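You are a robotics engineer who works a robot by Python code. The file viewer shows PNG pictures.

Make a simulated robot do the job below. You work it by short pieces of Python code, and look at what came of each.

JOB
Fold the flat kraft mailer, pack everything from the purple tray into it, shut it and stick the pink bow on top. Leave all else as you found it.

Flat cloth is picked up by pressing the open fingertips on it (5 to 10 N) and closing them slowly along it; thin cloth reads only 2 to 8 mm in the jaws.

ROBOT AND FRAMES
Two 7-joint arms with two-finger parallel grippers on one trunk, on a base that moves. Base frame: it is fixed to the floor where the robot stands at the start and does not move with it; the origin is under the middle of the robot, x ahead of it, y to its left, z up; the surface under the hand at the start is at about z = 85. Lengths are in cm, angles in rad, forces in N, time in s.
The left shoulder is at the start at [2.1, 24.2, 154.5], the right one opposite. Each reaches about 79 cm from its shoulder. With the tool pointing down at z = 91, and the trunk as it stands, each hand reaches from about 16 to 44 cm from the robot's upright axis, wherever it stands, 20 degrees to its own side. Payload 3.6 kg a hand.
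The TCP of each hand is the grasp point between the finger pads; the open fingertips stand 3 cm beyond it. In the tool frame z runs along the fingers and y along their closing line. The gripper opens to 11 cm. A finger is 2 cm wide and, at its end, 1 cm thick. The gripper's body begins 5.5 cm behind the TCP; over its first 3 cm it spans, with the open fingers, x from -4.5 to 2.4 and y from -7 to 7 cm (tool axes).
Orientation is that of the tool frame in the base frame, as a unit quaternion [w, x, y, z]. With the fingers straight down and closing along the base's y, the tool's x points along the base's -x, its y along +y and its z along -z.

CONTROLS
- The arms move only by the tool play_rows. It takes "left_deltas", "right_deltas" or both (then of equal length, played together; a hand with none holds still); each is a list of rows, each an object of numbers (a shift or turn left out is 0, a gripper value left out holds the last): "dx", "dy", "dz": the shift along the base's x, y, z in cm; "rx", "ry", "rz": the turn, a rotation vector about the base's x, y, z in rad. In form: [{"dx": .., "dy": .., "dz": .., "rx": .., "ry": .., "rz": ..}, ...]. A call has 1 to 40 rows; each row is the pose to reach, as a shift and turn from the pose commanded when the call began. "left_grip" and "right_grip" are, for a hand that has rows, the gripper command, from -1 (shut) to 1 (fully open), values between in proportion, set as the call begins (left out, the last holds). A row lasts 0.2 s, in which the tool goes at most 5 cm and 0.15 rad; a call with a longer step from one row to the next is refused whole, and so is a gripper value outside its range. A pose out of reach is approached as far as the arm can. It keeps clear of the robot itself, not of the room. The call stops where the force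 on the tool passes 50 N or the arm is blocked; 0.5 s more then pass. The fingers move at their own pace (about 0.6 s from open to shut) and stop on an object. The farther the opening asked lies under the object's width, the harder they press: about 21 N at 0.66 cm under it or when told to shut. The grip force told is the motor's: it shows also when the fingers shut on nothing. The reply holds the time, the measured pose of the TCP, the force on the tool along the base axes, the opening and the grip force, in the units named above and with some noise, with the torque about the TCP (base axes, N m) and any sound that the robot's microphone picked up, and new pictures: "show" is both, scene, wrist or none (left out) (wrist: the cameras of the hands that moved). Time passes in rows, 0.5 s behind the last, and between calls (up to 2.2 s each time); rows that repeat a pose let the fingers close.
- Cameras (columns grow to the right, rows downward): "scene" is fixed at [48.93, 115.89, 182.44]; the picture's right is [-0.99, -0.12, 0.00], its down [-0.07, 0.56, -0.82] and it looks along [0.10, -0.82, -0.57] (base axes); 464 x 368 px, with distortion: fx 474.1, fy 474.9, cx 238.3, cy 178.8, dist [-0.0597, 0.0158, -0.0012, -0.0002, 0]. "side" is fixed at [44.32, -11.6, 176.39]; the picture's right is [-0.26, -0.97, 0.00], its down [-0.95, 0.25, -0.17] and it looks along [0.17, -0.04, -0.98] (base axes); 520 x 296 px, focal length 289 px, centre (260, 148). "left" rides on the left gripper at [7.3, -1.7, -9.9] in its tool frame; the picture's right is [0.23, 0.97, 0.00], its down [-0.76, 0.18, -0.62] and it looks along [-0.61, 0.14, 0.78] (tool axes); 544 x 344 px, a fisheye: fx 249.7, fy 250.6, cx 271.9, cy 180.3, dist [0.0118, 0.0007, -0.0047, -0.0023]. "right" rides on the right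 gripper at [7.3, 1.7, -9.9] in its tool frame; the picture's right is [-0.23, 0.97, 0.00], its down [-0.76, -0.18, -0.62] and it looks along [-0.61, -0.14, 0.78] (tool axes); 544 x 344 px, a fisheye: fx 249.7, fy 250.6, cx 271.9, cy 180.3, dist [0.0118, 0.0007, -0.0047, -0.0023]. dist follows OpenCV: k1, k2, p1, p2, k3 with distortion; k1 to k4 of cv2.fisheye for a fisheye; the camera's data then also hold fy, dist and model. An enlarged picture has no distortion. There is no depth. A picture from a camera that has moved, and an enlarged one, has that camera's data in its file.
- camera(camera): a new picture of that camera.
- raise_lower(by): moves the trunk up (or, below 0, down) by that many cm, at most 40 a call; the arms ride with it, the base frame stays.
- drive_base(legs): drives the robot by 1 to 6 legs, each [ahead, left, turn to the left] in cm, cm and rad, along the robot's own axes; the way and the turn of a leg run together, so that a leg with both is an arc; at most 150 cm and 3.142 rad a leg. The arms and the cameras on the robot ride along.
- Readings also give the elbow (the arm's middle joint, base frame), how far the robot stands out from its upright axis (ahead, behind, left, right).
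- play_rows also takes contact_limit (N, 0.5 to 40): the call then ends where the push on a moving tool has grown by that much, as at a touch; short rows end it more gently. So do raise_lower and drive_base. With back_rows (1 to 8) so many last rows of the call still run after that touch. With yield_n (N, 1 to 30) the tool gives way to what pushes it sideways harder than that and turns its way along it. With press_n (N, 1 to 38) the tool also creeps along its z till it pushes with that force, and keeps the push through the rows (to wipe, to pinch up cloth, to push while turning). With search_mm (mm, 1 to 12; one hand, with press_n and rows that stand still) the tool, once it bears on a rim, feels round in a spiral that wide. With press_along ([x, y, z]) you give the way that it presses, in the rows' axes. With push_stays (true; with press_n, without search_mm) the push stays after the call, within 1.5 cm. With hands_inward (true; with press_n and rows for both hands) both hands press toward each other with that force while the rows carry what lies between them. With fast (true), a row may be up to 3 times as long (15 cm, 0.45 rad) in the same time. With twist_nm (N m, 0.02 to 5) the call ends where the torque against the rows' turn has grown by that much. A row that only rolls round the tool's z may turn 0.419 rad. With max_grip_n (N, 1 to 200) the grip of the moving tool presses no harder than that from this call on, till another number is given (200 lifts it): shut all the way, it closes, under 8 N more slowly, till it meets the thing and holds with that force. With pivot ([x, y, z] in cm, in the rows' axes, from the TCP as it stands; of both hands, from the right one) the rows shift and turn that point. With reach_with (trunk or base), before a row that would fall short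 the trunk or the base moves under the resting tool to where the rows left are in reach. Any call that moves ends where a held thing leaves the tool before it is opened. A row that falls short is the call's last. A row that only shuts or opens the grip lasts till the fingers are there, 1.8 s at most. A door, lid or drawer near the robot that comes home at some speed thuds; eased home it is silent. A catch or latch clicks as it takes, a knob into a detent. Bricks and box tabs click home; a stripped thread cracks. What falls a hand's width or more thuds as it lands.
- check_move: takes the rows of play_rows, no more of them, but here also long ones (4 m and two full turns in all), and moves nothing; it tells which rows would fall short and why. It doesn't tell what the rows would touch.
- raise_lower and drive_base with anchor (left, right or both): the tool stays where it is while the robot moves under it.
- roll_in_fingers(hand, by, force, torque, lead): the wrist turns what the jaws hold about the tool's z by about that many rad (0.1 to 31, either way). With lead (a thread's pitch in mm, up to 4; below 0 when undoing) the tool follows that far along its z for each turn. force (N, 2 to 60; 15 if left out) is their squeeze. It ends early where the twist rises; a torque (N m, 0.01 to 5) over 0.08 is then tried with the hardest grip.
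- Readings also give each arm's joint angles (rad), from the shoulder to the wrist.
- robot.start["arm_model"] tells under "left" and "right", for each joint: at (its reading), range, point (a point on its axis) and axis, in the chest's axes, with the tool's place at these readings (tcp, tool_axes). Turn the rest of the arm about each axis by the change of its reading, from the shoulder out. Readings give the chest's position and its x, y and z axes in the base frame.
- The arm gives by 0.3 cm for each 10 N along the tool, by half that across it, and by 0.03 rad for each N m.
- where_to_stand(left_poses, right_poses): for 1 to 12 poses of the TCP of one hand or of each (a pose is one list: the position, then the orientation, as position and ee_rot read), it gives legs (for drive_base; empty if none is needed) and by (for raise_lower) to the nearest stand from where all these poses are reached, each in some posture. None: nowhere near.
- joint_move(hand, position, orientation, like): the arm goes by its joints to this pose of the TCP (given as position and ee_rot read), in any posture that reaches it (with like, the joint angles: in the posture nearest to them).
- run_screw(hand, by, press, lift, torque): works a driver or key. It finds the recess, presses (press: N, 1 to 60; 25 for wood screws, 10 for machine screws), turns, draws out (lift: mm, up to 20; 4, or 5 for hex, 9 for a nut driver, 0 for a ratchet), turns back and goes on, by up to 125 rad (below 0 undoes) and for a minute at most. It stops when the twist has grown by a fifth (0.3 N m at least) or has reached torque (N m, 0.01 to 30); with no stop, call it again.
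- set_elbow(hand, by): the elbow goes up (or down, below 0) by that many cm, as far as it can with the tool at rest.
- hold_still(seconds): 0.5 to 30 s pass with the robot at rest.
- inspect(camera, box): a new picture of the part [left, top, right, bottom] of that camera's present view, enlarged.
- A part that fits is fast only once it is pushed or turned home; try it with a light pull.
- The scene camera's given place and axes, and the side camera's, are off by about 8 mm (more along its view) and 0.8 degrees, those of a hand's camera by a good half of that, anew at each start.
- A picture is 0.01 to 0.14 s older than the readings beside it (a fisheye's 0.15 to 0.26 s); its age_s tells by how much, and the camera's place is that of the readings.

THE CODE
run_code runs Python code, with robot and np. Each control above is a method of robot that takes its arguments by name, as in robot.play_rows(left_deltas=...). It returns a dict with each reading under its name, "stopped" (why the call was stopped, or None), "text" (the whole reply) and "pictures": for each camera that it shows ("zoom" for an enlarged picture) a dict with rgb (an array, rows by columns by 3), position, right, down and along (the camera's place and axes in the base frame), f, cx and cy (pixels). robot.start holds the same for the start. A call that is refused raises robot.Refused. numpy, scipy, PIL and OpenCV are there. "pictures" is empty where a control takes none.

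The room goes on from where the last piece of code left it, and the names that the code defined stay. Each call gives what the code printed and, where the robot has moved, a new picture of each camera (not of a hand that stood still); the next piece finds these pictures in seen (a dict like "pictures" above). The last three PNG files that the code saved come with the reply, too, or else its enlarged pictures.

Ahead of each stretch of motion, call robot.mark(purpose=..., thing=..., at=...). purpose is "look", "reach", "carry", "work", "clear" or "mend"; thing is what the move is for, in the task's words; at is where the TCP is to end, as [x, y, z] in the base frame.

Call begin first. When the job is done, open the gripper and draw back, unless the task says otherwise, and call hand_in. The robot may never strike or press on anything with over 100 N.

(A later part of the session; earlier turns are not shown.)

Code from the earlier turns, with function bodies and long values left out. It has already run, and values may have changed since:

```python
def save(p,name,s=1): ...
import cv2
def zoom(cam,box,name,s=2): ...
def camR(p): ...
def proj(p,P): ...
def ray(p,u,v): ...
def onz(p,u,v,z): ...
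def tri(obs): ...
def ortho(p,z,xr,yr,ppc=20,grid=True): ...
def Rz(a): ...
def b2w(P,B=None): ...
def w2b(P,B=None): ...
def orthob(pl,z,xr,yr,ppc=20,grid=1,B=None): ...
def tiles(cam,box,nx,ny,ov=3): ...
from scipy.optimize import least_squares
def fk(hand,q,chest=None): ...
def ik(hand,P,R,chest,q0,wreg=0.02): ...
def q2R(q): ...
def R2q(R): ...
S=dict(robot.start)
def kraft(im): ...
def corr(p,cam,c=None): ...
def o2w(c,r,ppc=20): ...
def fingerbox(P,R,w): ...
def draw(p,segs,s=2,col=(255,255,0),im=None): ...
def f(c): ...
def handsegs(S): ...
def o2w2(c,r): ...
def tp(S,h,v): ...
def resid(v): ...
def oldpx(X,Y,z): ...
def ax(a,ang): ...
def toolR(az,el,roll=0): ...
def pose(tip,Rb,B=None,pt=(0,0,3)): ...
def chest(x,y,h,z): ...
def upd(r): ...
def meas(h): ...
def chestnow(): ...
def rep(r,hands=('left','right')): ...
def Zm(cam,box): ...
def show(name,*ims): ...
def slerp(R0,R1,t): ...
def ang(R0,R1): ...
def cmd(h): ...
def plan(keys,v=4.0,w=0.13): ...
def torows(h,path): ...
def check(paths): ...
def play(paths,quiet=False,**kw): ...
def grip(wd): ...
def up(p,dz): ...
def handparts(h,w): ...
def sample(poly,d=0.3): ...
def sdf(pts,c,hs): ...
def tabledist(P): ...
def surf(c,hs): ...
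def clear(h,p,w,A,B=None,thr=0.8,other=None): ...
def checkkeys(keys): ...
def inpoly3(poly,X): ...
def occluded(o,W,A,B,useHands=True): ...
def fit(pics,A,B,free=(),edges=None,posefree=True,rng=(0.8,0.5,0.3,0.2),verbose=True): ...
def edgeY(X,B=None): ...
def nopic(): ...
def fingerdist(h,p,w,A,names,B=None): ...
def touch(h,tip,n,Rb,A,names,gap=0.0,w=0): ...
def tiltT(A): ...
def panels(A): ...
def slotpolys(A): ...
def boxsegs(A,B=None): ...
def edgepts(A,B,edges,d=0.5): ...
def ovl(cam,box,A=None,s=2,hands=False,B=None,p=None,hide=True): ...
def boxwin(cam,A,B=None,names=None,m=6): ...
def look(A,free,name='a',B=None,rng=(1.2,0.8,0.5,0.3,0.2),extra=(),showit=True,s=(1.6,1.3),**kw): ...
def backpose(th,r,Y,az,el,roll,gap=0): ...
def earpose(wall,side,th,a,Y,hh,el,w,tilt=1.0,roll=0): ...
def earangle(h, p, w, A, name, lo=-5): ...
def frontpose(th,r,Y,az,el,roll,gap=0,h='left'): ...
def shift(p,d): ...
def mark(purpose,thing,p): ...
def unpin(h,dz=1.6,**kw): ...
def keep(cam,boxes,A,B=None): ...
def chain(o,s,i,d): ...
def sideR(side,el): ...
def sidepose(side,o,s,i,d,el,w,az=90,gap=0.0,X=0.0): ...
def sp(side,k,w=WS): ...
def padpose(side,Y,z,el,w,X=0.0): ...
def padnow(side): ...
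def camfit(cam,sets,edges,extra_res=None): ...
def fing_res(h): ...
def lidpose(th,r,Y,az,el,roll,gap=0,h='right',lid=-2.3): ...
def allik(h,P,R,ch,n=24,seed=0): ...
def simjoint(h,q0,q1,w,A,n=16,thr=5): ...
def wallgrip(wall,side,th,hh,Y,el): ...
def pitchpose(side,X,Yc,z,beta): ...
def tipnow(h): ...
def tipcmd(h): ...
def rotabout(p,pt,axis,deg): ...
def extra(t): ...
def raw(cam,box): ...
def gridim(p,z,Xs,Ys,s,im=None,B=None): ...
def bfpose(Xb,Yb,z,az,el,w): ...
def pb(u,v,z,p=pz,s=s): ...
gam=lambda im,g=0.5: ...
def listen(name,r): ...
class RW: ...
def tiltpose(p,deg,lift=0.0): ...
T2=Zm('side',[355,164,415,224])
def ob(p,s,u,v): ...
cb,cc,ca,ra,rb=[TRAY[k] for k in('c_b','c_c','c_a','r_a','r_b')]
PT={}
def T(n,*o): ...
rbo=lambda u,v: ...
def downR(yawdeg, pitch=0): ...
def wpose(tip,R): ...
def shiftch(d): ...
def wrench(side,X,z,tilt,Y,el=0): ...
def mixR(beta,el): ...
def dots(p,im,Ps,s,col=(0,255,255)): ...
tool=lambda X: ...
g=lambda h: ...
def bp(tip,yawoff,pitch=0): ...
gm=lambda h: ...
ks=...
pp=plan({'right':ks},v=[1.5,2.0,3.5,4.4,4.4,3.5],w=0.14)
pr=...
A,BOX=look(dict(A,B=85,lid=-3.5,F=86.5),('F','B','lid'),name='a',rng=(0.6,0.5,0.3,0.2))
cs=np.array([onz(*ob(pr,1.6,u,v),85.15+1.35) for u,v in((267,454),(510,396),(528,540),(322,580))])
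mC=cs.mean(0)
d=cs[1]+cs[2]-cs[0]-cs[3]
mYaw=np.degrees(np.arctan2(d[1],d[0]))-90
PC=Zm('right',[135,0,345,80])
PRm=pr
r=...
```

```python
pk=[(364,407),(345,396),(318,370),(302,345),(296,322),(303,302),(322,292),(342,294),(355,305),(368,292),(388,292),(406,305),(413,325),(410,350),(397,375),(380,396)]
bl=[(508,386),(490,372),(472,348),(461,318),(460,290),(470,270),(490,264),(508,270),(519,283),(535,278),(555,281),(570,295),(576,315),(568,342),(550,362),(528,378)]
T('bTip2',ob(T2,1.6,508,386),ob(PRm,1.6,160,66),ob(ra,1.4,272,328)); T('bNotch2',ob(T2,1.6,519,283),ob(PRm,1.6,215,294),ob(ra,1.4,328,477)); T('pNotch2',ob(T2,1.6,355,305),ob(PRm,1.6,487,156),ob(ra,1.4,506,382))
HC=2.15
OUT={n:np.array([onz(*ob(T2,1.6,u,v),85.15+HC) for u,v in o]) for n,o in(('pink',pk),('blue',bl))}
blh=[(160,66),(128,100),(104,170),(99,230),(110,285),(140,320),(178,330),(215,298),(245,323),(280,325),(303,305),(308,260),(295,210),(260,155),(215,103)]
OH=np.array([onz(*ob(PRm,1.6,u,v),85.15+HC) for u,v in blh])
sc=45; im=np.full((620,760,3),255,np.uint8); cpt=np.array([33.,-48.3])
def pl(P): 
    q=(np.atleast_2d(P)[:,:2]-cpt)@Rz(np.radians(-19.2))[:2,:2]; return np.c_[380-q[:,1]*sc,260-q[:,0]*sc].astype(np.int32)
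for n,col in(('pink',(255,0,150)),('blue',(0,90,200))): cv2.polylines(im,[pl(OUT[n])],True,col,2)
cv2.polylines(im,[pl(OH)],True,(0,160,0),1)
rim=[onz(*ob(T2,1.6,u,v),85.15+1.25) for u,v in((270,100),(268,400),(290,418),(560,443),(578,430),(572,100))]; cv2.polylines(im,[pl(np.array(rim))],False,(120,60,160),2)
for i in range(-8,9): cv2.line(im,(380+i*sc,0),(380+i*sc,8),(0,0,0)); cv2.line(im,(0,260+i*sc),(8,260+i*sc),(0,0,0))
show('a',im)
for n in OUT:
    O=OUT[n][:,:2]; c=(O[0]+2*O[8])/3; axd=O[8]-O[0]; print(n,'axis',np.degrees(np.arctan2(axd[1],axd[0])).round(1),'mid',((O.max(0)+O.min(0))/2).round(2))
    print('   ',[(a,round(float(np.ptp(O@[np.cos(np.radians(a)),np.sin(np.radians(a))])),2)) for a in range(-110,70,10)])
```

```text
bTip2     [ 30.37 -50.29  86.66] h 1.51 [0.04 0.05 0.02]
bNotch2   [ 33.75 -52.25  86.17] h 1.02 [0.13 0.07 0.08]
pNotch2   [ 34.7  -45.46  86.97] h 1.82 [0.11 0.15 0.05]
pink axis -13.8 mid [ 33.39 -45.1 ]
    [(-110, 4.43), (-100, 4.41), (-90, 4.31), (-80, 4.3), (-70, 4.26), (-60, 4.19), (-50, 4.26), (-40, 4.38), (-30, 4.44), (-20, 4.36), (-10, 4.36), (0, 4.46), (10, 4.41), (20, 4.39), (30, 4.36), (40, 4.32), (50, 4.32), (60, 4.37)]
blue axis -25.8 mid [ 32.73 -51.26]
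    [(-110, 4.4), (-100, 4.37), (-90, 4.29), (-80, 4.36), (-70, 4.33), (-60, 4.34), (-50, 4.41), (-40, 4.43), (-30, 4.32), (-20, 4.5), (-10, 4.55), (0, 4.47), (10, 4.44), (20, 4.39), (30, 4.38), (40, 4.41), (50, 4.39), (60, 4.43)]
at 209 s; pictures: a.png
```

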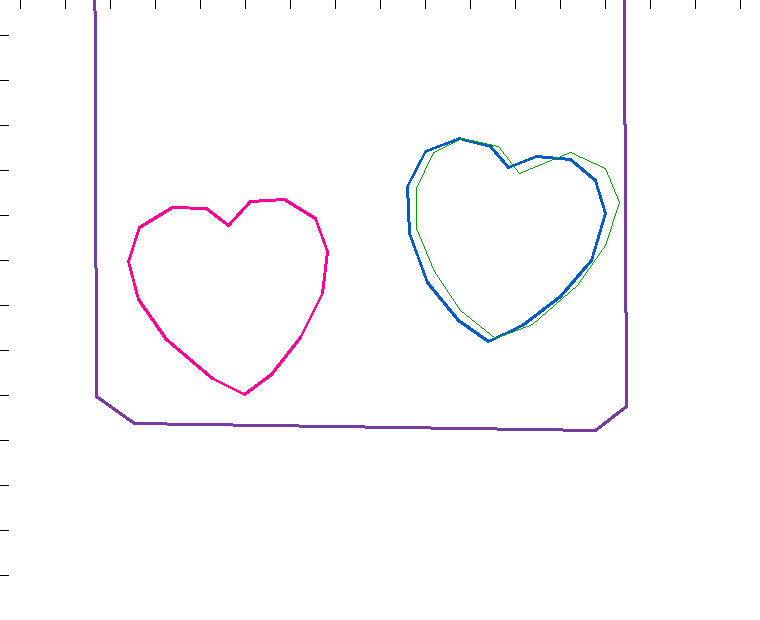

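```python
ks=[up(cmd('right'),3.2),bp((3,-38,8.0),35),bp((-1.2,-21,8.4),78),bp((-0.8,-5,7.9),90),bp((-0.1,0.0,6.4),90),bp((-0.05,0.0,2.5),90)]
pp=plan({'right':ks},v=[1.8,4.2,4.3,4.2,2.8,2.0],w=0.14); print(len(pp['right'])); r=check(pp)
for i,p in enumerate(pp['right']):
    c=clear('right',p,7.0,A,thr=1.0)
    if c: print(i,c)
if 'every row' in r['text']:
    mark('carry','matchbox',bp((-0.05,0,1.55),90))
    r=play(pp)
    r=play(plan({'right':[bp((-0.05,0,1.45),90)]},v=0.4),contact_limit=3)
show('a',ovl('scene',[240,180,315,240],A,1.8))
```

```text
20
every row is in reach
t 213.9 stopped None []
  right tip(box) [-0.11  0.14  2.64] F(box) [-0.3 -1.3  0.6] w 6.95 q [ 0.83 -0.02 -1.2   1.58  1.56 -2.32  0.66] elb [ 36. -26. 104.]
t 214.9 stopped None []
  right tip(box) [-0.09  0.17  1.32] F(box) [ 0.1  0.9 -0.7] w 6.95 q [ 0.82 -0.02 -1.2   1.55  1.51 -2.28  0.62] elb [ 35. -26. 104.]
at 215 s; pictures: scene, right, side, a.png
```

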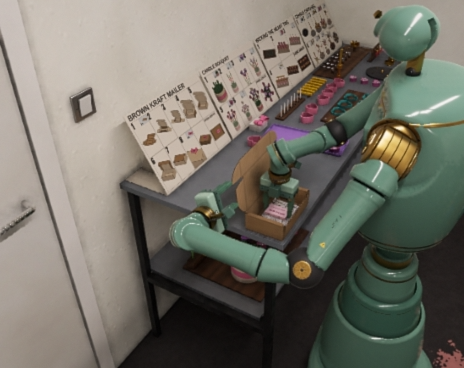

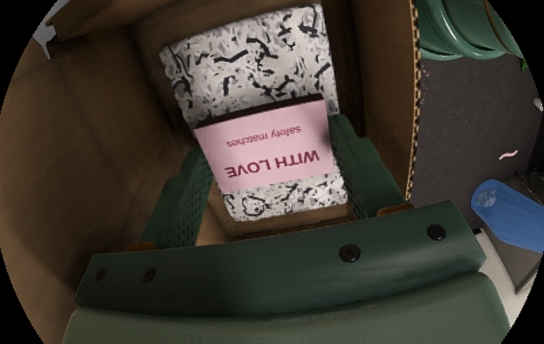

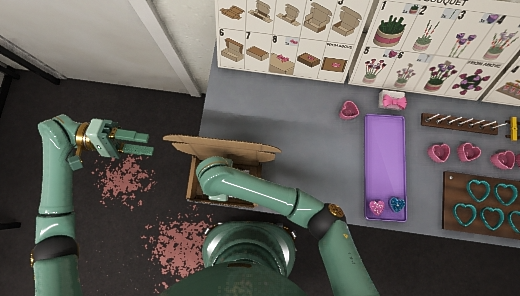

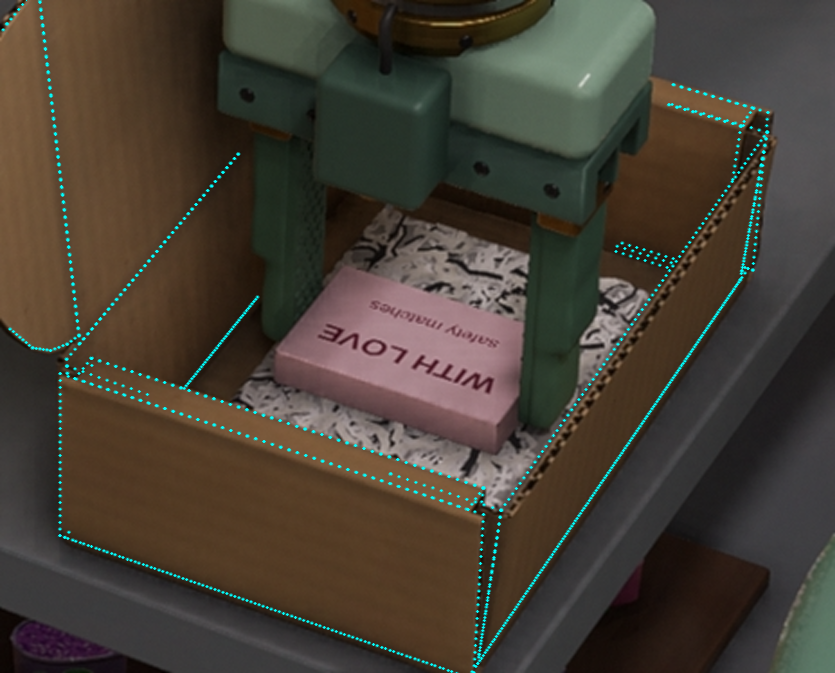

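```python
def heartgrasp(O,adeg):
    d=np.array([np.cos(np.radians(adeg)),np.sin(np.radians(adeg))]); n=np.array([-d[1],d[0]]); s=O[:,:2]@d; t=O[:,:2]@n
    wt=np.exp((s-s.max())/0.15); tl_=(t*wt).sum()/wt.sum(); tm=(t.max()+t.min())/2
    return d*(s.max()+s.min())/2+n*(tl_+tm)/2
pkC=heartgrasp(OUT['pink'],-57); blC=heartgrasp(OUT['blue'],21); print(pkC,blC)
im2=im.copy()
for C,a in((pkC,-57),(blC,21)):
    d=np.array([np.cos(np.radians(a)),np.sin(np.radians(a))]); n=np.array([-d[1],d[0]])
    for s in(1,-1): cv2.polylines(im2,[pl(np.array([C+s*d*u+n*v for u,v in((2.7,-1),(3.7,-1),(3.7,1),(2.7,1))]))],True,(0,0,0),1)
show('a',im2)
gh=lambda C,yaw,h:wpose([C[0],C[1],85.15+h],downR(yaw))
ks=[cmd('right'),bp((-0.1,0,4.2),90),bp((-0.5,-1,7.3),90),bp((-1.5,-8,8.3),86),bp((-2,-24,8.4),70),bp((-2.3,-41,7.0),56),gh(pkC+[0,-0.2],33,4.2)]
pp=plan({'right':ks},v=[1,1.6,2.4,3.8,4.4,4.4,3.2],w=0.14); print(len(pp['right'])); r=check(pp)
for i,p in enumerate(pp['right']):
    c=clear('right',p,7.7,A,thr=0.7)
    if c: print(i,c)
if 'every row' in r['text']:
    mark('reach','pink heart candle in the purple tray',gh(pkC,33,0.8))
    r=play(pp,right_grip=grip(7.7),max_grip_n=200)
    pr=Zm('right',[150,20,400,240]); im3=ovl(0,0,None,1.6,p=pr); show('b',dots(pr,im3,np.vstack([OUT['pink'],OUT['blue']]),1.6),ovl('side',boxwin('side',A),A,1.4))
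```

```text
[ 33.645 -45.182] [ 32.958 -50.986]
17
every row is in reach
t 219.0 stopped None []
  right tip(box) [ -2.4  -46.38   4.16] F(box) [ 0.1 -0.4 -0.3] w 7.73 q [ 0.21  1.47 -0.61  2.15  1.62 -1.46  0.24] elb [  8. -53. 122.]
at 219 s; pictures: scene, right, side, a.png, b.png
```

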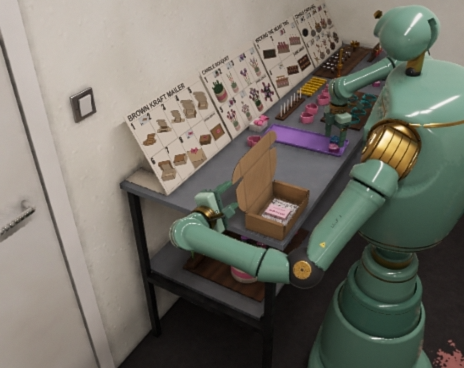

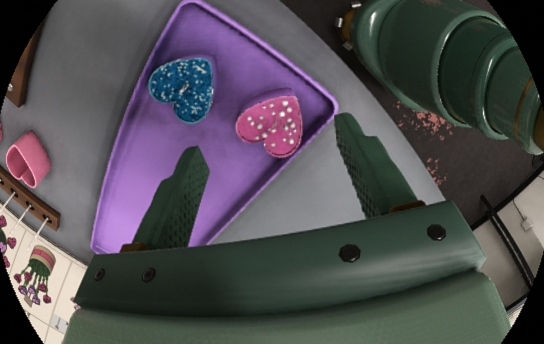

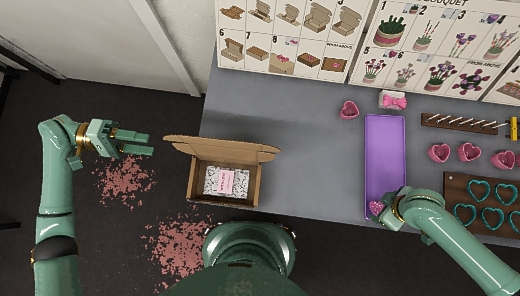

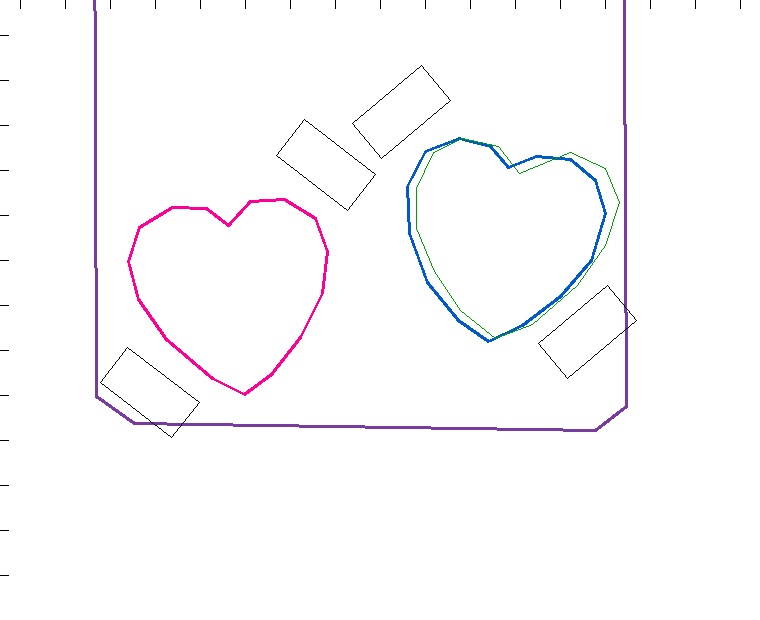

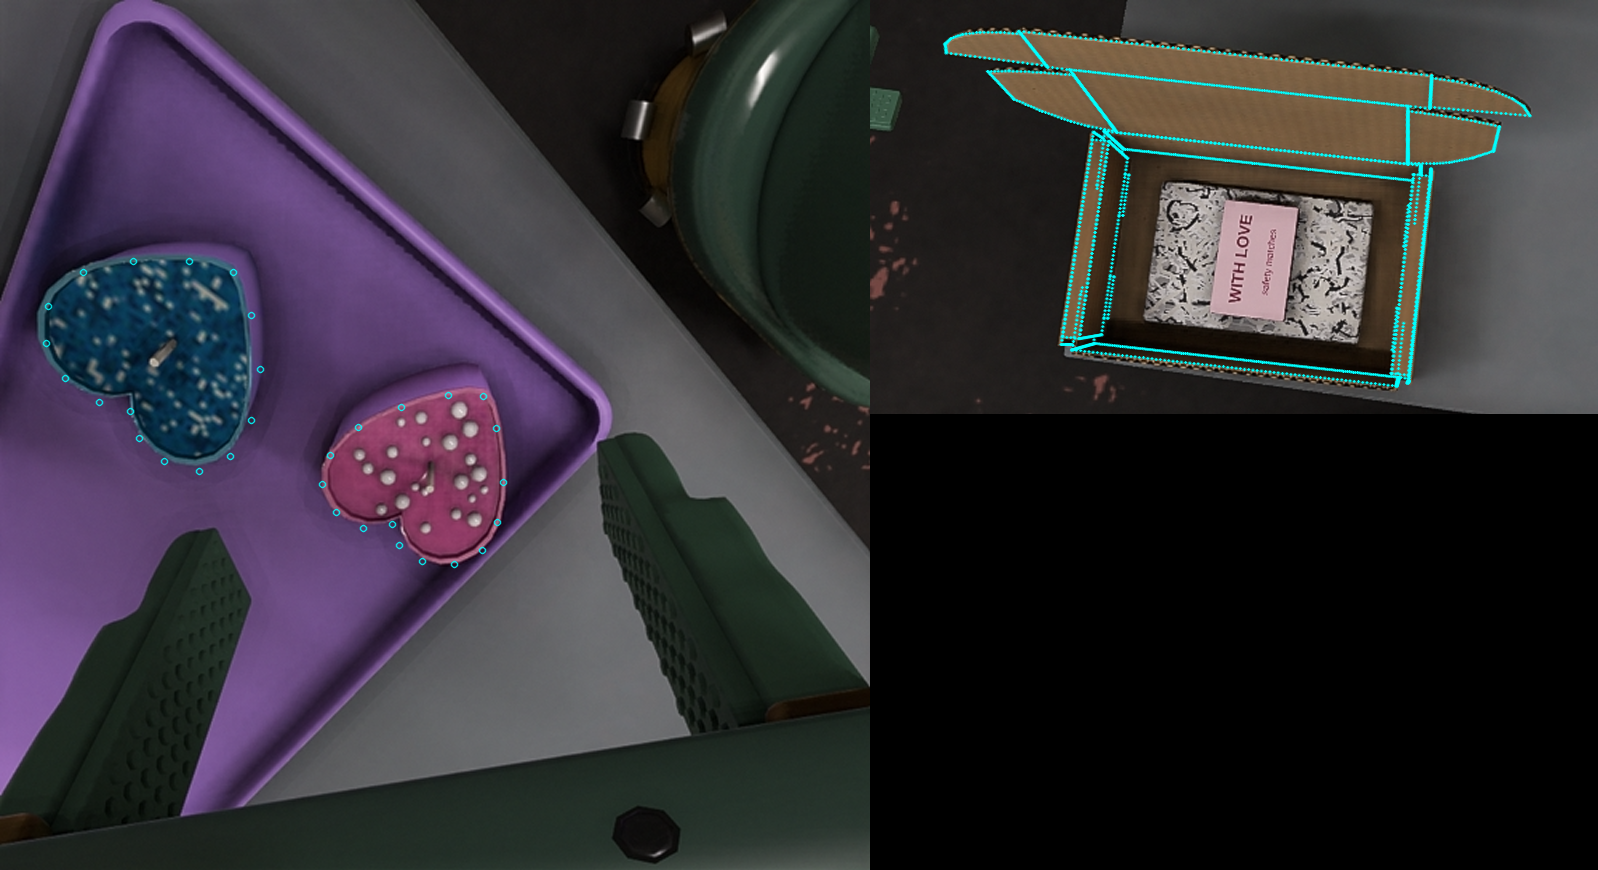

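```python
pkh=[(484,388),(445,389),(400,400),(358,424),(331,452),(322,482),(335,508),(365,522),(400,517),(405,540),(425,560),(455,563),(483,550),(500,522),(506,482),(500,430)]
blh2=[(240,268),(190,257),(130,256),(80,266),(46,295),(40,335),(58,372),(92,393),(132,395),(138,430),(163,457),(198,465),(228,455),(247,420),(254,370),(251,315)]
T('pTip3',ob(pr,1.6,484,388),ob(T2,1.6,364,407),ob(cb,1.1,381,250),ob(ra,1.4,432,221)); T('bTip3',ob(pr,1.6,240,268),ob(T2,1.6,508,386),ob(cb,1.1,391,186),ob(ra,1.4,272,328))
OP=np.array([onz(*ob(pr,1.6,u,v),85.15+2.2) for u,v in pkh]); OB=np.array([onz(*ob(pr,1.6,u,v),85.15+2.2) for u,v in blh2])
ro=[onz(*ob(pr,1.6,u,v),85.15+1.2)[:2] for u,v in((200,37),(570,358),(590,457),(300,750),(95,40),(10,272))]
def rimdist(Q):
    out=[]
    for a,b in((ro[0],ro[1]),(ro[2],ro[3]),(ro[4],ro[5])):
        n=np.array([-(b-a)[1],(b-a)[0]]); n/=np.linalg.norm(n); n*=np.sign((np.array([36,-49])-a)@n); out.append(((Q-a)@n).min()-0.38)
    return min(out)
def ev(O,a,mf=0.28,ml=0.5):
    d=np.array([np.cos(np.radians(a)),np.sin(np.radians(a))]); n=np.array([-d[1],d[0]]); C=heartgrasp(O,a); W=np.ptp(O[:,:2]@d)
    best=max((rimdist(np.array([C+n*t-d*(W/2+mf+u)+n*v for u in(0,1) for v in(-1,1)])),t) for t in(-0.3,-0.15,0,0.15,0.3))
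    return C+n*best[1]+d*(ml-mf)/2,W+mf+ml,round(best[0],2),best[1]
for a in(-50,-57,-64,-71): print('pink',a,ev(OP,a))
for a in(0,7,14,21): print('blue',a,ev(OB,a))
```

```text
pTip3     [ 31.11 -44.5   87.24] h 2.09 [0.11 0.04 0.08 0.06]
bTip3     [ 30.47 -49.89  87.52] h 2.37 [0.16 0.06 0.08 0.09]
pink -50 (array([ 33.511, -45.278]), np.float64(5.061226461729567), np.float64(0.18), 0)
pink -57 (array([ 33.329, -45.475]), np.float64(5.049160971125352), np.float64(0.22), -0.3)
pink -64 (array([ 33.335, -45.475]), np.float64(5.064139351642033), np.float64(-0.02), -0.3)
pink -71 (array([ 33.322, -45.443]), np.float64(5.094831167718701), np.float64(-0.24), -0.3)
blue 0 (array([ 32.711, -50.967]), np.float64(5.258688647808365), np.float64(0.94), 0)
blue 7 (array([ 32.771, -50.71 ]), np.float64(5.134693313560873), np.float64(0.91), 0.3)
blue 14 (array([ 32.814, -50.723]), np.float64(5.114870556782573), np.float64(0.6), 0.3)
blue 21 (array([ 32.821, -50.708]), np.float64(5.0937332269591815), np.float64(0.34), 0.3)
at 219 s; pictures: none, as the robot has not moved
```

```python
C,wo,mg,t=ev(OP,-53); print(C,wo,mg,t); pkC=C; pkYaw=37
r=play(plan({'right':[gh(C,pkYaw,2.9)]},v=0.7),right_grip=grip(5.1),quiet=True)
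err=meas('right')[0]-gh(C,pkYaw,2.9)[0]; print('err',err.round(2),S['right_grip_width'])
C2=C-0.7*err[:2]
r=play(plan({'right':[gh(C2,pkYaw,0.9)]},v=0.5),contact_limit=4)
if not r['stopped']:
    r=play({'right':[cmd('right')]*2},right_grip=-1,max_grip_n=9); print(S['right_finger_force'])
```

```text
[ 33.419 -45.378] 5.056722367350139 0.18 -0.15
err [0.06 0.05 0.04] 5.12
t 221.1 stopped None []
  right tip(box) [ -2.55 -46.35   0.75] F(box) [0.3 0.8 0.2] w 5.12 q [ 0.18  1.4  -0.64  2.1   1.53 -1.43  0.14] elb [  8. -52. 120.]
t 222.1 stopped None []
  right tip(box) [ -2.55 -46.34   0.79] F(box) [-0.7 -0.6 -0.3] w 4.26 q [ 0.18  1.4  -0.64  2.1   1.53 -1.43  0.14] elb [  8. -52. 120.]
8.2
at 222 s; pictures: scene, right, side
```

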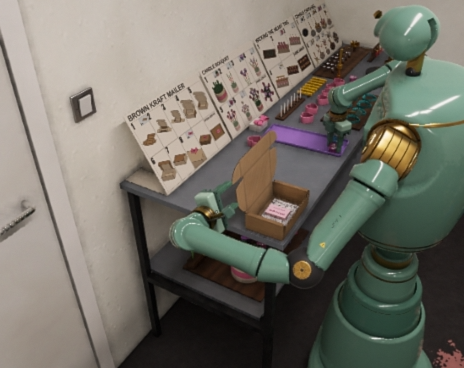

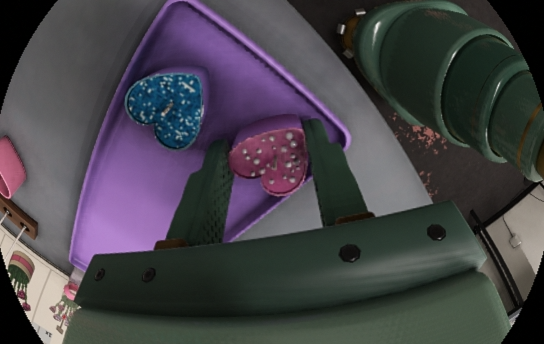

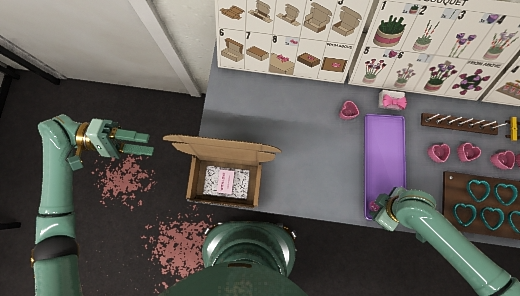

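```python
ps=Zm('side',boxwin('side',A))
mb=np.array([w2b(onz(*ob(ps,1.4,u-870,v),85.15+2.3)) for u,v in((1226,201),(1299,208),(1285,320),(1212,313))]); pdb=np.array([w2b(onz(*ob(ps,1.4,u-870,v),85.15+1.2)) for u,v in((1163,183),(1373,202),(1359,343),(1144,321))]); print(mb.round(2),pdb.round(2))
P,R=meas('right'); tx=(OP-P)@R[:,0]; print('heart along tool x',tx.min().round(2),tx.max().round(2))
Yp=mb[:2,1].max()*0+max(mb[0,1],mb[3,1])+0.3+tx.max(); print('Y',Yp)
ks=[up(cmd('right'),3.2),bp((-2,-35,8.0),66),bp((-1.2,-19,8.5),84),bp((-0.6,0,8.2),90),bp((-0.1,Yp-0.2,6.6),90),bp((-0.1,Yp-0.15,2.7),90)]
pp=plan({'right':ks},v=[1.8,4.2,4.3,4.2,2.8,2.0],w=0.14); print(len(pp['right'])); r=check(pp)
for i,p in enumerate(pp['right']):
    c=clear('right',p,5.0,A,thr=1.0,other=('left',meas('left'),5.5))
    if c: print(i,c)
if 'every row' in r['text']:
    mark('carry','pink heart candle',bp((-0.1,Yp,1.6),90))
    r=play(pp)
    r=play(plan({'right':[bp((-0.1,Yp-0.15,1.5),90)]},v=0.45),contact_limit=3)
show('a',ovl('scene',[240,180,315,240],None,1.8))
```

```text
[[ 3.36  2.25  2.3 ]
 [ 3.42 -2.29  2.3 ]
 [-3.47 -2.29  2.3 ]
 [-3.53  2.19  2.3 ]] [[ 4.15  6.51  1.2 ]
 [ 4.39 -6.75  1.2 ]
 [-4.35 -6.9   1.2 ]
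 [-4.47  6.47  1.2 ]]
heart along tool x -2.49 1.93
Y 4.482895945490933
18
every row is in reach
t 226.3 stopped None []
  right tip(box) [-0.17  4.54  2.77] F(box) [-0.4  0.3 -0.9] w 4.26 q [ 0.87 -0.15 -1.22  1.4   1.5  -2.25  0.61] elb [ 37. -22. 106.]
   [cmd reset to measured] right [0.02 0.11 0.14]
t 227.7 stopped stopped in row 3 (right hand): the force on the tool changed by as much as was asked; the commanded pose now lies on the row's line, as far along as the tool got ["stopped in row 3 (right hand): the force on the tool changed by as much as was asked; the commanded pose now lies on the row's line, as far along as the tool got"]
  right tip(box) [-0.11  4.45  1.64] F(box) [0.3 0.4 2.1] w 4.26 q [ 0.86 -0.16 -1.23  1.38  1.46 -2.21  0.58] elb [ 37. -22. 105.]
at 228 s; pictures: scene, right, side, a.png
```

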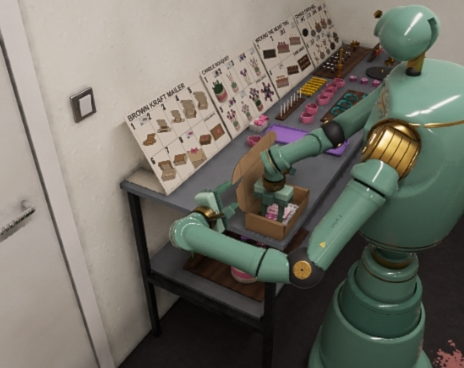

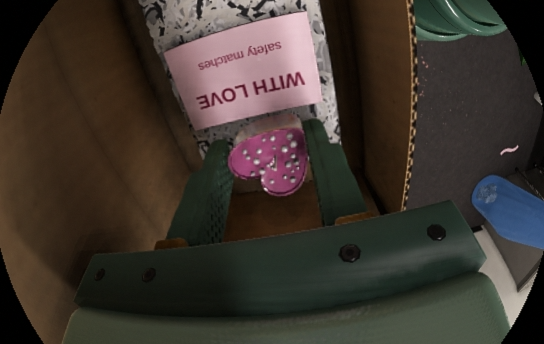

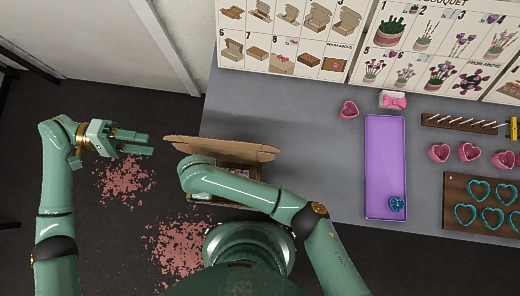

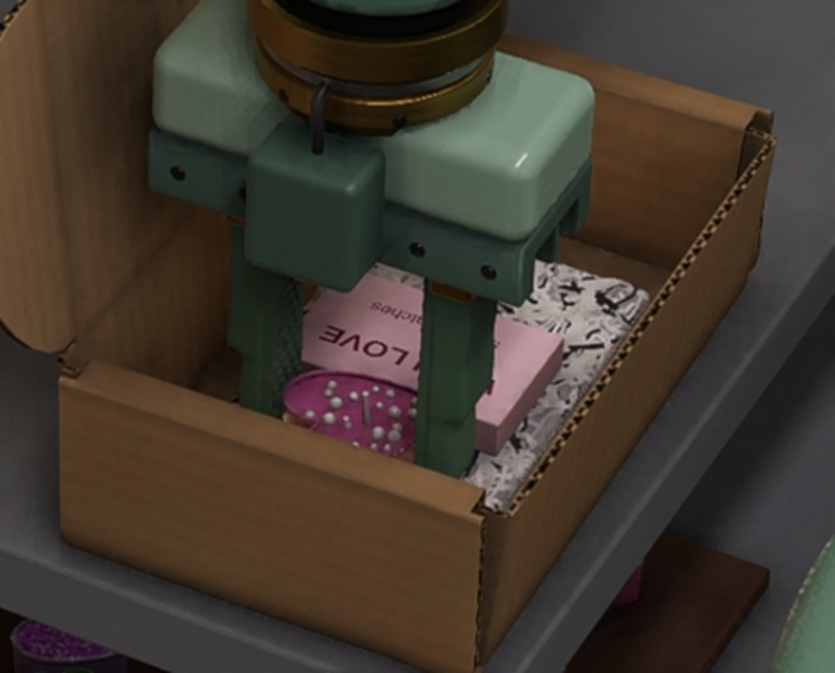

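```python
C,wo,mg,t=ev(OB,9,0.5,0.5); print(C,wo,mg,t); blC=heartgrasp(OB,9); blYaw=99; print(blC)
ks=[cmd('right'),bp((-0.1,4.4,4.6),90),bp((-0.4,2.5,7.3),90),bp((-1.0,-6,8.3),91),bp((-1.4,-24,8.4),100),bp((-1.2,-46,7.0),116),gh(blC,blYaw,3.8)]
pp=plan({'right':ks},v=[1,1.6,2.8,4.3,4.5,4.5,3.4],w=0.14); print(len(pp['right'])); r=check(pp)
for i,p in enumerate(pp['right']):
    c=clear('right',p,5.4,A,thr=0.7)
    if c: print(i,c)
if 'every row' in r['text']:
    mark('reach','blue heart candle in the purple tray',gh(blC,blYaw,0.8))
    r=play(pp,right_grip=grip(5.45),max_grip_n=200)
    pr=Zm('right',[170,40,380,230]); im3=ovl(0,0,None,1.6,p=pr); show('b',dots(pr,im3,OB,1.6),ovl('side',boxwin('side',A),A,1.4))
```

```text
[ 32.677 -50.733] 5.349529425645979 0.71 0.3
[ 32.724 -51.029]
20
every row is in reach
t 232.4 stopped None []
  right tip(box) [ -1.33 -52.11   3.67] F(box) [-0.6 -0.2  0.7] w 5.43 q [-0.28  1.19  0.11  1.99  1.69 -1.78 -1.13] elb [  4. -50. 115.]
at 232 s; pictures: scene, right, side, b.png
```

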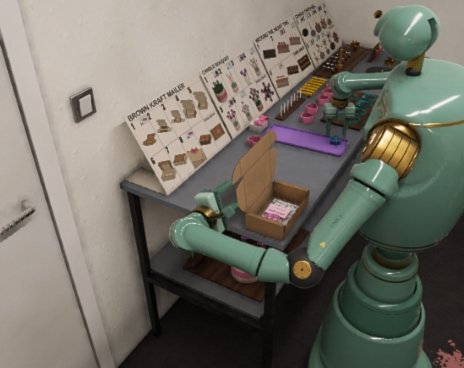

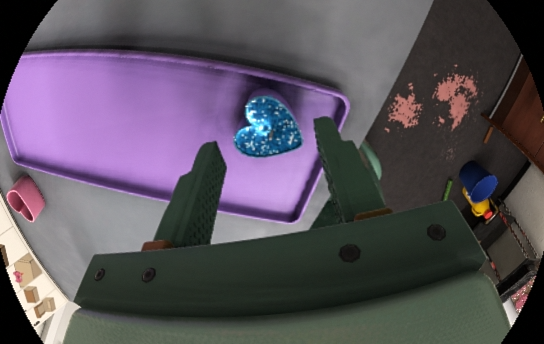

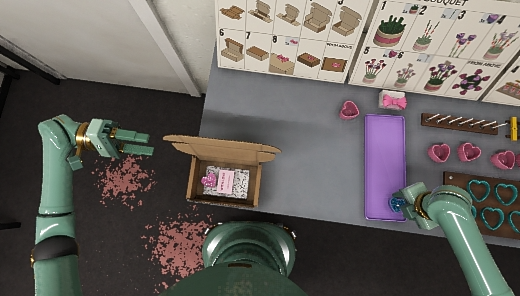

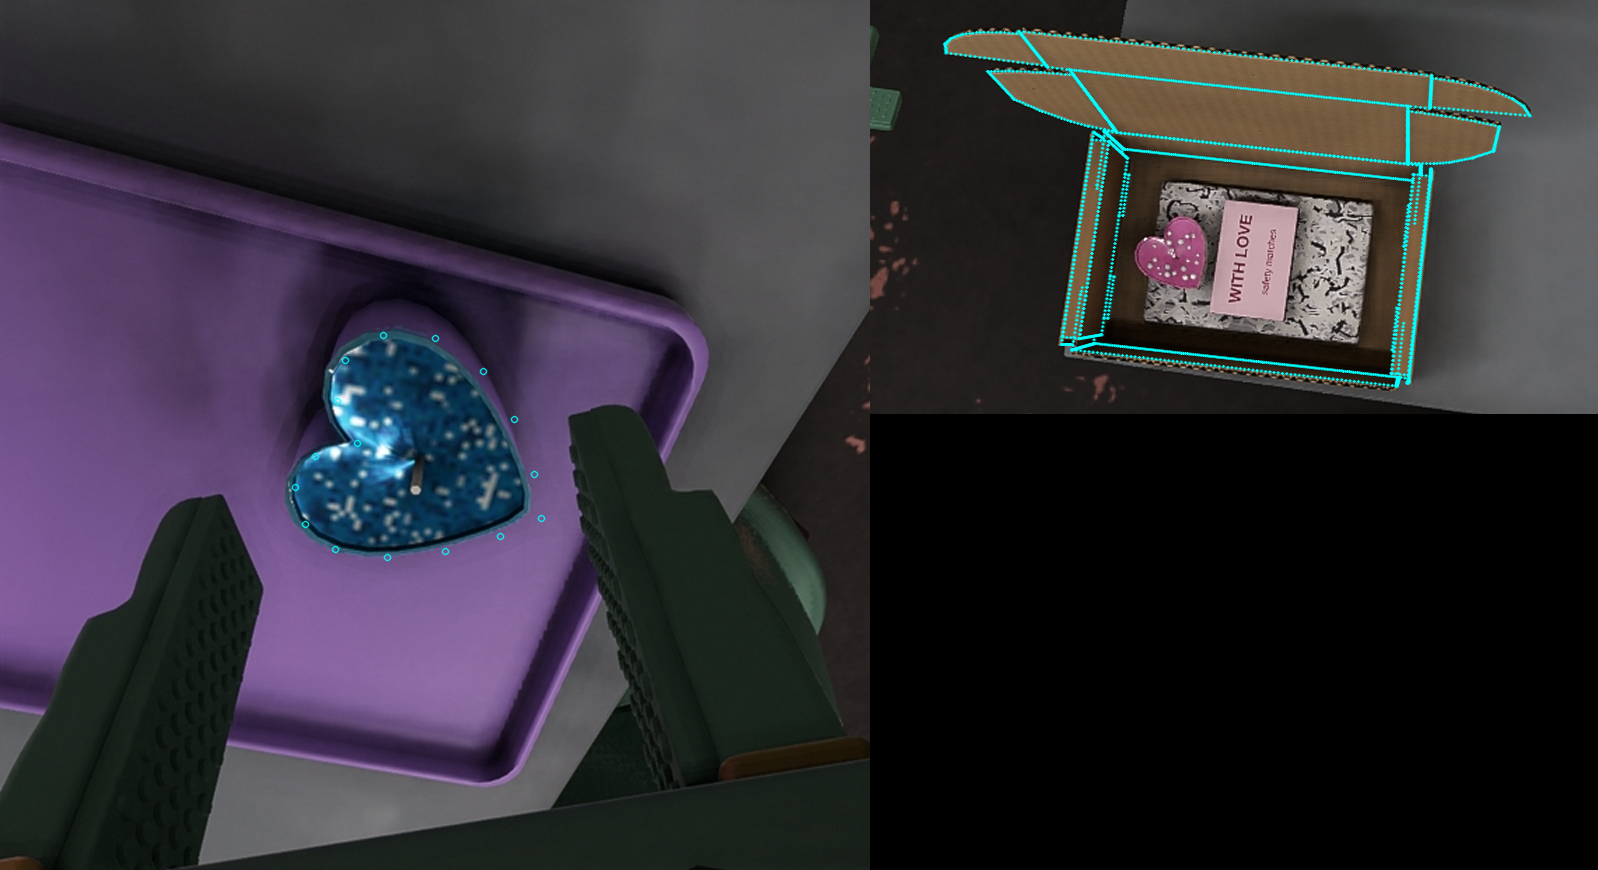

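```python
blh3=[(529,511),(522,465),(502,408),(470,362),(425,333),(380,327),(342,347),(325,385),(333,420),(347,441),(315,449),(292,470),(288,500),(303,532),(335,550),(385,555),(440,545),(490,530)]
OB=np.array([onz(*ob(pr,1.6,u,v),85.15+2.2) for u,v in blh3])
ro=[onz(*ob(pr,1.6,u,v),85.15+1.2)[:2] for u,v in((700,395),(530,745),(100,150),(650,290),(50,718),(450,782))]
for a in(9,15,20,25): print(a,ev(OB,a,0.3,0.5))
C,wo,mg,t=ev(OB,19,0.3,0.5); blYaw=109; print(C,wo,mg,t)
r=play(plan({'right':[gh(C,blYaw,2.9)]},v=0.6,w=0.09),right_grip=grip(wo+0.05),quiet=True)
err=meas('right')[0]-gh(C,blYaw,2.9)[0]; print('err',err.round(2),S['right_grip_width'])
r=play(plan({'right':[gh(C-0.7*err[:2],blYaw,0.95)]},v=0.5),contact_limit=4)
if not r['stopped']:
    r=play({'right':[cmd('right')]*2},right_grip=-1,max_grip_n=9); print(S['right_finger_force'])
P,R=meas('right'); tx=(OB-P)@R[:,0]; print('heart along tool x',tx.min().round(2),tx.max().round(2))
```

```text
9 (array([ 32.965, -50.795]), np.float64(5.104870595747779), np.float64(1.0), 0.3)
15 (array([ 32.983, -50.803]), np.float64(5.079186595429195), np.float64(0.87), 0.3)
20 (array([ 32.976, -50.793]), np.float64(5.131984819549673), np.float64(0.66), 0.3)
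25 (array([ 32.96 , -50.799]), np.float64(5.180660116983863), np.float64(0.45), 0.3)
[ 32.981 -50.794] 5.118277182845106 0.7 0.3
err [ 0.03 -0.07 -0.06] 5.14
t 234.4 stopped None []
  right tip(box) [ -1.04 -51.57   0.87] F(box) [ 0.2 -0.5 -0.4] w 5.14 q [-0.2   1.11  0.02  1.94  1.61 -1.78 -1.32] elb [  4. -49. 112.]
t 235.6 stopped None []
  right tip(box) [ -1.06 -51.53   0.93] F(box) [-0.2  0.  -0.7] w 4.16 q [-0.2   1.11  0.02  1.94  1.61 -1.78 -1.32] elb [  5. -49. 113.]
7.6
heart along tool x -1.46 2.84
at 236 s; pictures: scene, right, side
```

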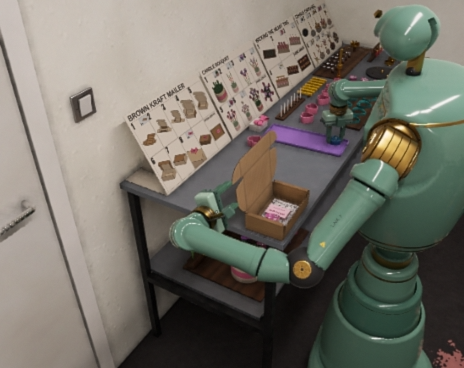

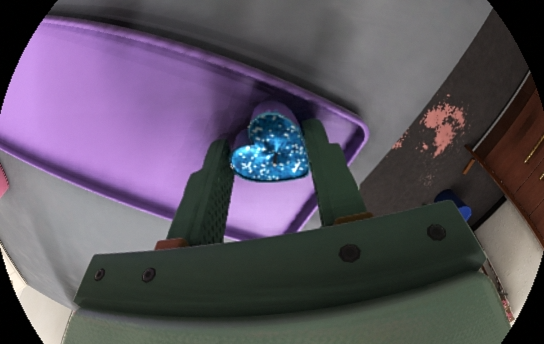

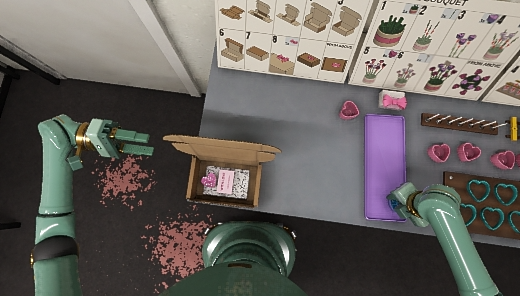

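```python
ks=[up(cmd('right'),3.2),bp((-1.1,-40,8.0),118),bp((-1.0,-22,8.6),98),bp((-0.6,-8,8.3),90),bp((-0.1,-4.35,6.4),90),bp((-0.1,-4.28,2.8),90)]
pp=plan({'right':ks},v=[1.8,4.2,4.3,4.0,2.4,1.9],w=0.14); print(len(pp['right'])); r=check(pp)
for i,p in enumerate(pp['right']):
    c=clear('right',p,5.0,A,thr=1.0)
    if c: print(i,c)
if 'every row' in r['text']:
    mark('carry','blue heart candle',bp((-0.1,-4.1,1.75),90))
    r=play(pp)
    r=play(plan({'right':[bp((-0.1,-4.28,1.65),90)]},v=0.45),contact_limit=3)
show('a',ovl('scene',[240,180,315,240],None,1.8))
```

```text
18
every row is in reach
t 239.8 stopped None []
  right tip(box) [-0.17 -4.2   2.79] F(box) [-0.3 -0.   0.1] w 4.16 q [ 0.83  0.12 -1.19  1.72  1.63 -2.35  0.7 ] elb [ 35. -30. 104.]
   [cmd reset to measured] right [-0.1   0.14  0.03]
t 241.2 stopped stopped in row 3 (right hand): the force on the tool changed by as much as was asked; the commanded pose now lies on the row's line, as far along as the tool got ["stopped in row 3 (right hand): the force on the tool changed by as much as was asked; the commanded pose now lies on the row's line, as far along as the tool got"]
  right tip(box) [-0.25 -4.18  1.68] F(box) [-0.2  0.5  0.7] w 4.16 q [ 0.8   0.11 -1.19  1.7   1.58 -2.31  0.65] elb [ 34. -30. 103.]
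at 241 s; pictures: scene, right, side, a.png
```

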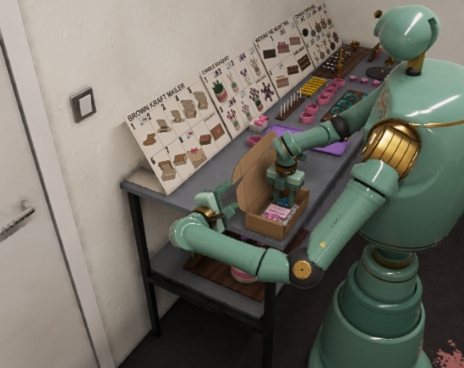

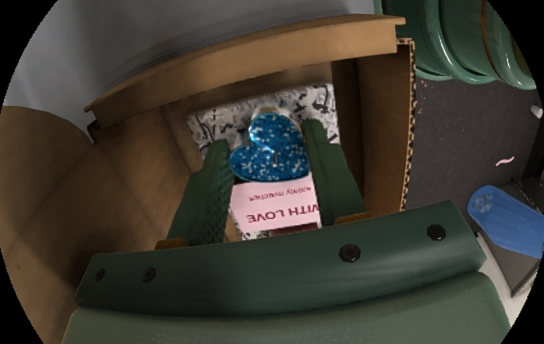

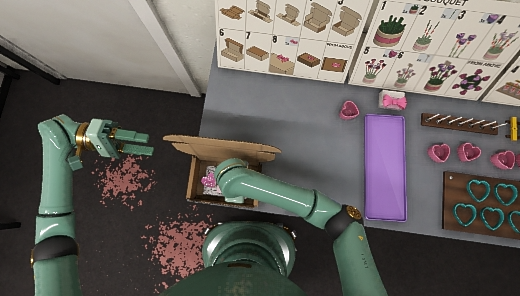

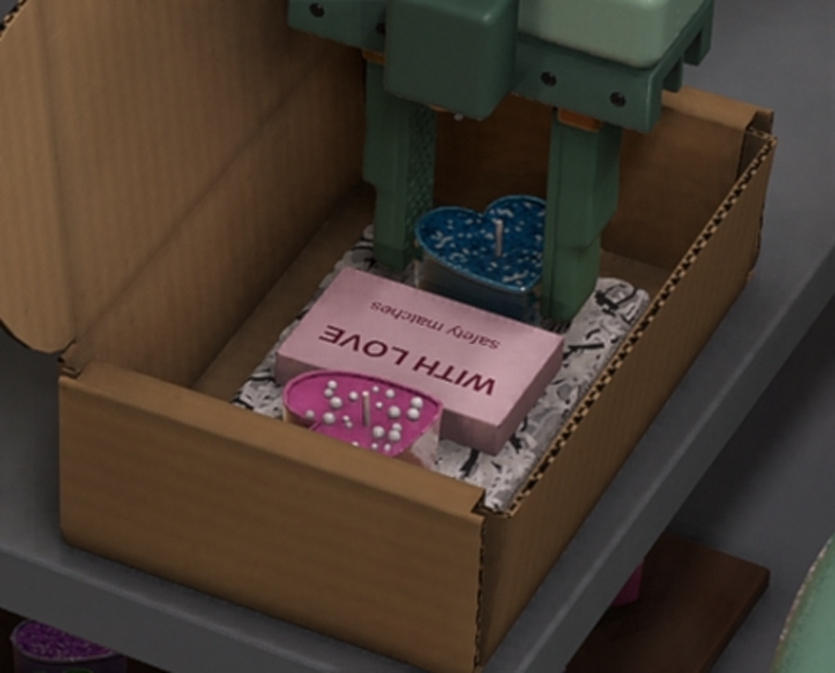

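```python
def lidgeo(A):
    e=lambda a:np.array([np.cos(np.radians(a)),np.sin(np.radians(a))])
    H1=np.array([6.145,0.135])+5.82*e(A['B']); al=A['B']+A['lid']; C=H1+12.57*e(al); return H1,C,al,e
def wrenchkey(f,rho,gapA,w=5.5,t0=0):
    H1,C,al,e=lidgeo(A); ef=e(al+f); nf=e(al+f-90); nl=e(al+90)
    def corners(x,s):
        t=np.radians(x[2]); xh=np.array([np.cos(t),-np.sin(t)]); yh=np.array([np.sin(t),np.cos(t)])
        return np.array([x[:2]+s*yh*(w/2+d)+xh*u for d in(0,1.45) for u in(-1.07,1.07)])
    def res(x):
        Bc=corners(x,1); Ac=corners(x,-1)
        return [((Bc-C)@nf).min()-0.135,((Bc[:2]-C)@ef).mean()-rho,((Ac-C)@nl).min()-0.135-gapA]
    return least_squares(res,[C[0],C[1],t0]).x
WK=[(0,3.7,0.0),(15,3.7,0),(30,3.6,0),(45,3.5,0),(60,3.45,0),(75,3.4,0.05),(90,3.4,0.2),(105,3.5,0.4),(120,3.7,0.6),(132,3.9,0.7),(142,4.0,0.7)]
t0=25; WX=[]
for f,rho,g_ in WK:
    x=wrenchkey(f,rho,g_,t0=t0); t0=x[2]; WX.append(x); print(f,x.round(2),clear('left',wrench(1,*x,7.3),5.5,dict(A,flap=f),thr=0.7,other=('right',pitchpose(-1,4.0,9.66,2.3,47),1.25)))
print(clear('right',pitchpose(-1,4.0,9.66,2.3,47),1.25,dict(A,flap=142),thr=2.5))
KH=[cmd('right'),bp((-0.25,-4.25,4.7),90),bp((-0.6,-5.5,7.4),80,5),pitchpose(-1,-0.75,9.66,6.9,47)]
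pp=plan({'right':KH},v=[1,1.6,2.0,2.5],w=0.14); print(len(pp['right']))
for i,p in enumerate(pp['right']):
    c=clear('right',p,5.0,A,thr=0.9)
    if c: print(i,c)
r=check({'right':pp['right']+[pitchpose(-1,4.0,9.66,2.3,47)]})
r=check({'left':[wrench(1,*WX[0],16)]+[wrench(1,*x,7.3) for x in WX]})
```

```text
0 [ 7.95 19.62 30.24] fin/wL -0.02 fin/cL -0.00 fin/flap 0.04 tip/wL 0.07 tip/lid 0.07 tip/flap 0.12 tip/cL 0.41 fin/lid 0.54
15 [ 7.4  19.67 19.6 ] fin/wL -0.02 fin/cL -0.02 fin/flap -0.01 tip/wL 0.07 tip/lid 0.07 tip/flap 0.09 tip/cL 0.40 fin/lid 0.54
30 [ 6.87 19.44  9.45] fin/cL -0.04 fin/wL -0.02 fin/flap -0.01 tip/wL 0.08 tip/lid 0.08 tip/flap 0.09 tip/cL 0.39 fin/lid 0.54
45 [ 6.31 19.02  1.41] fin/cL -0.05 fin/flap -0.04 fin/wL -0.03 tip/flap 0.06 tip/wL 0.11 tip/lid 0.11 tip/cL 0.38 fin/lid 0.54
60 [ 5.78 18.43 -5.11] fin/cL -0.07 fin/flap -0.06 fin/wL -0.03 tip/flap 0.01 tip/wL 0.17 tip/lid 0.17 tip/cL 0.38 fin/lid 0.54
75 [ 5.35 17.6  -9.44] fin/cL -0.07 fin/flap -0.02 tip/flap -0.02 fin/wL 0.01 tip/wL 0.24 tip/lid 0.25 tip/cL 0.38 fin/lid 0.55 brk/cL 0.63
90 [  5.    16.56 -10.73] fin/cL -0.06 fin/flap -0.04 tip/flap -0.00 fin/wL 0.16 tip/cL 0.37 tip/wL 0.40 brk/cL 0.41 tip/lid 0.42 fin/lid 0.59
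105 [ 4.77 15.34 -9.09] brk/cL -0.14 fin/cL -0.06 tip/flap -0.06 fin/flap -0.06 fin/wL 0.36 tip/cL 0.36 tip/lid 0.59 tip/wL 0.60 fin/lid 0.70
120 [ 4.6  14.63 -7.35] fin/cL -0.07 fin/flap -0.06 tip/flap -0.01 brk/cL -0.01 tip/cL 0.38 fin/wL 0.56
132 [ 4.54 13.97 -5.8 ] fin/cL -0.06 fin/flap -0.06 tip/flap 0.01 brk/cL 0.13 tip/cL 0.39 fin/wL 0.67
142 [ 4.6  13.43 -3.94] fin/cL -0.06 fin/flap -0.03 tip/flap 0.01 brk/cL 0.20 tip/cL 0.38 fin/wL 0.67
tip/oR 0.01 fin/oR 0.01 fin/sR 0.01 fin/iR 0.01 tip/iR 0.01 brk/sR 0.10 brk/iR 0.10 brk/oR 0.11 body/oR 0.21 body/sR 0.22 body/iR 0.22 tip/eBR 0.38 fin/eBR 0.38 body/eFR 0.44 fin/eFR 0.55 brk/eFR 0.84 tip/base 1.24 tip/sR 1.44 tip/B 1.48 tip/TABLE 1.57 body/F 2.10 tip/eFR 2.35 cam/F 2.35 cam/eFR 2.35
17
11 tip/oR 0.88 tip/sR 0.88
right hand would fall short: row 14, 15, 16, 17, 18 (row 14: the arm would meet the robot's body; short by 0.2 cm and 0.087 rad; another posture of the arm reaches the last pose; with reach_with the robot looks for a place from which the rows are in reach)
every row is in reach
at 241 s; pictures: scene, side
```

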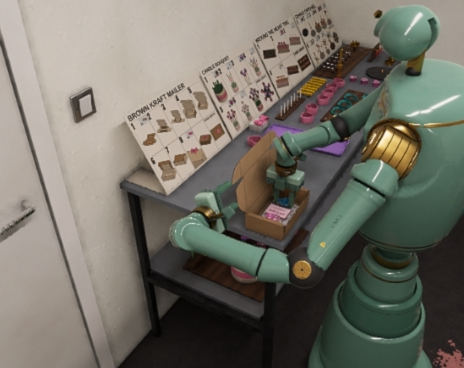

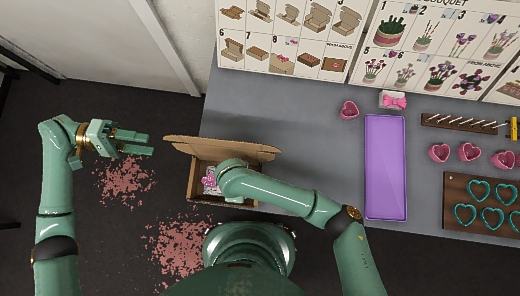

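```python
for beta,Xt in((32,2.9),(26,2.5)):
    HP=pitchpose(-1,Xt,9.66,1.7,beta); sb,cb_=np.sin(np.radians(beta)),np.cos(np.radians(beta))
    KH=[cmd('right'),bp((-0.25,-4.25,4.7),90),bp((-0.5,-5.5,7.4),80,4),pitchpose(-1,Xt-6*sb,9.66,1.7+6*cb_,beta)]
    pp=plan({'right':KH},v=[1,1.6,2.0,2.5],w=0.14); print(beta,len(pp['right']),[clear('right',p,5.0,A,thr=0.7) for p in pp['right'] if clear('right',p,5.0,A,thr=0.7)])
    r=check({'right':pp['right']+[HP]})
    for f in(90,120,142): print('   ',f,[c for c in clear('right',HP,1.25,dict(A,flap=f),thr=3.5).replace(' ',':').split(':') if 'flap' in c or 'cR' in c or 'wR' in c])
    print('   ',clear('right',HP,2.6,A,thr=1.2))
```

```text
32 16 []
every row is in reach
    90 []
    120 ['aux/flap', 'aux/cR']
    142 ['aux/flap', 'aux/cR']
    fin/oR 0.68 tip/oR 0.68 fin/sR 0.68 tip/iR 0.69 fin/iR 0.69 tip/base 0.83 tip/eBR 1.05 fin/eBR 1.05 fin/eFR 1.14 brk/oR 1.16 brk/sR 1.17 brk/iR 1.17 tip/TABLE 1.17
26 16 []
every row is in reach
    90 ['wrist/flap', 'wrist/cR', 'aux/flap', 'aux/cR']
    120 ['aux/flap', 'aux/cR', 'ring/flap', 'ring/cR']
    142 ['aux/flap', 'aux/cR']
    tip/oR 0.68 fin/oR 0.68 fin/sR 0.68 tip/iR 0.69 fin/iR 0.69 tip/base 0.92 tip/eBR 1.05 fin/eBR 1.05 fin/eFR 1.17
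at 241 s; pictures: scene, side
```

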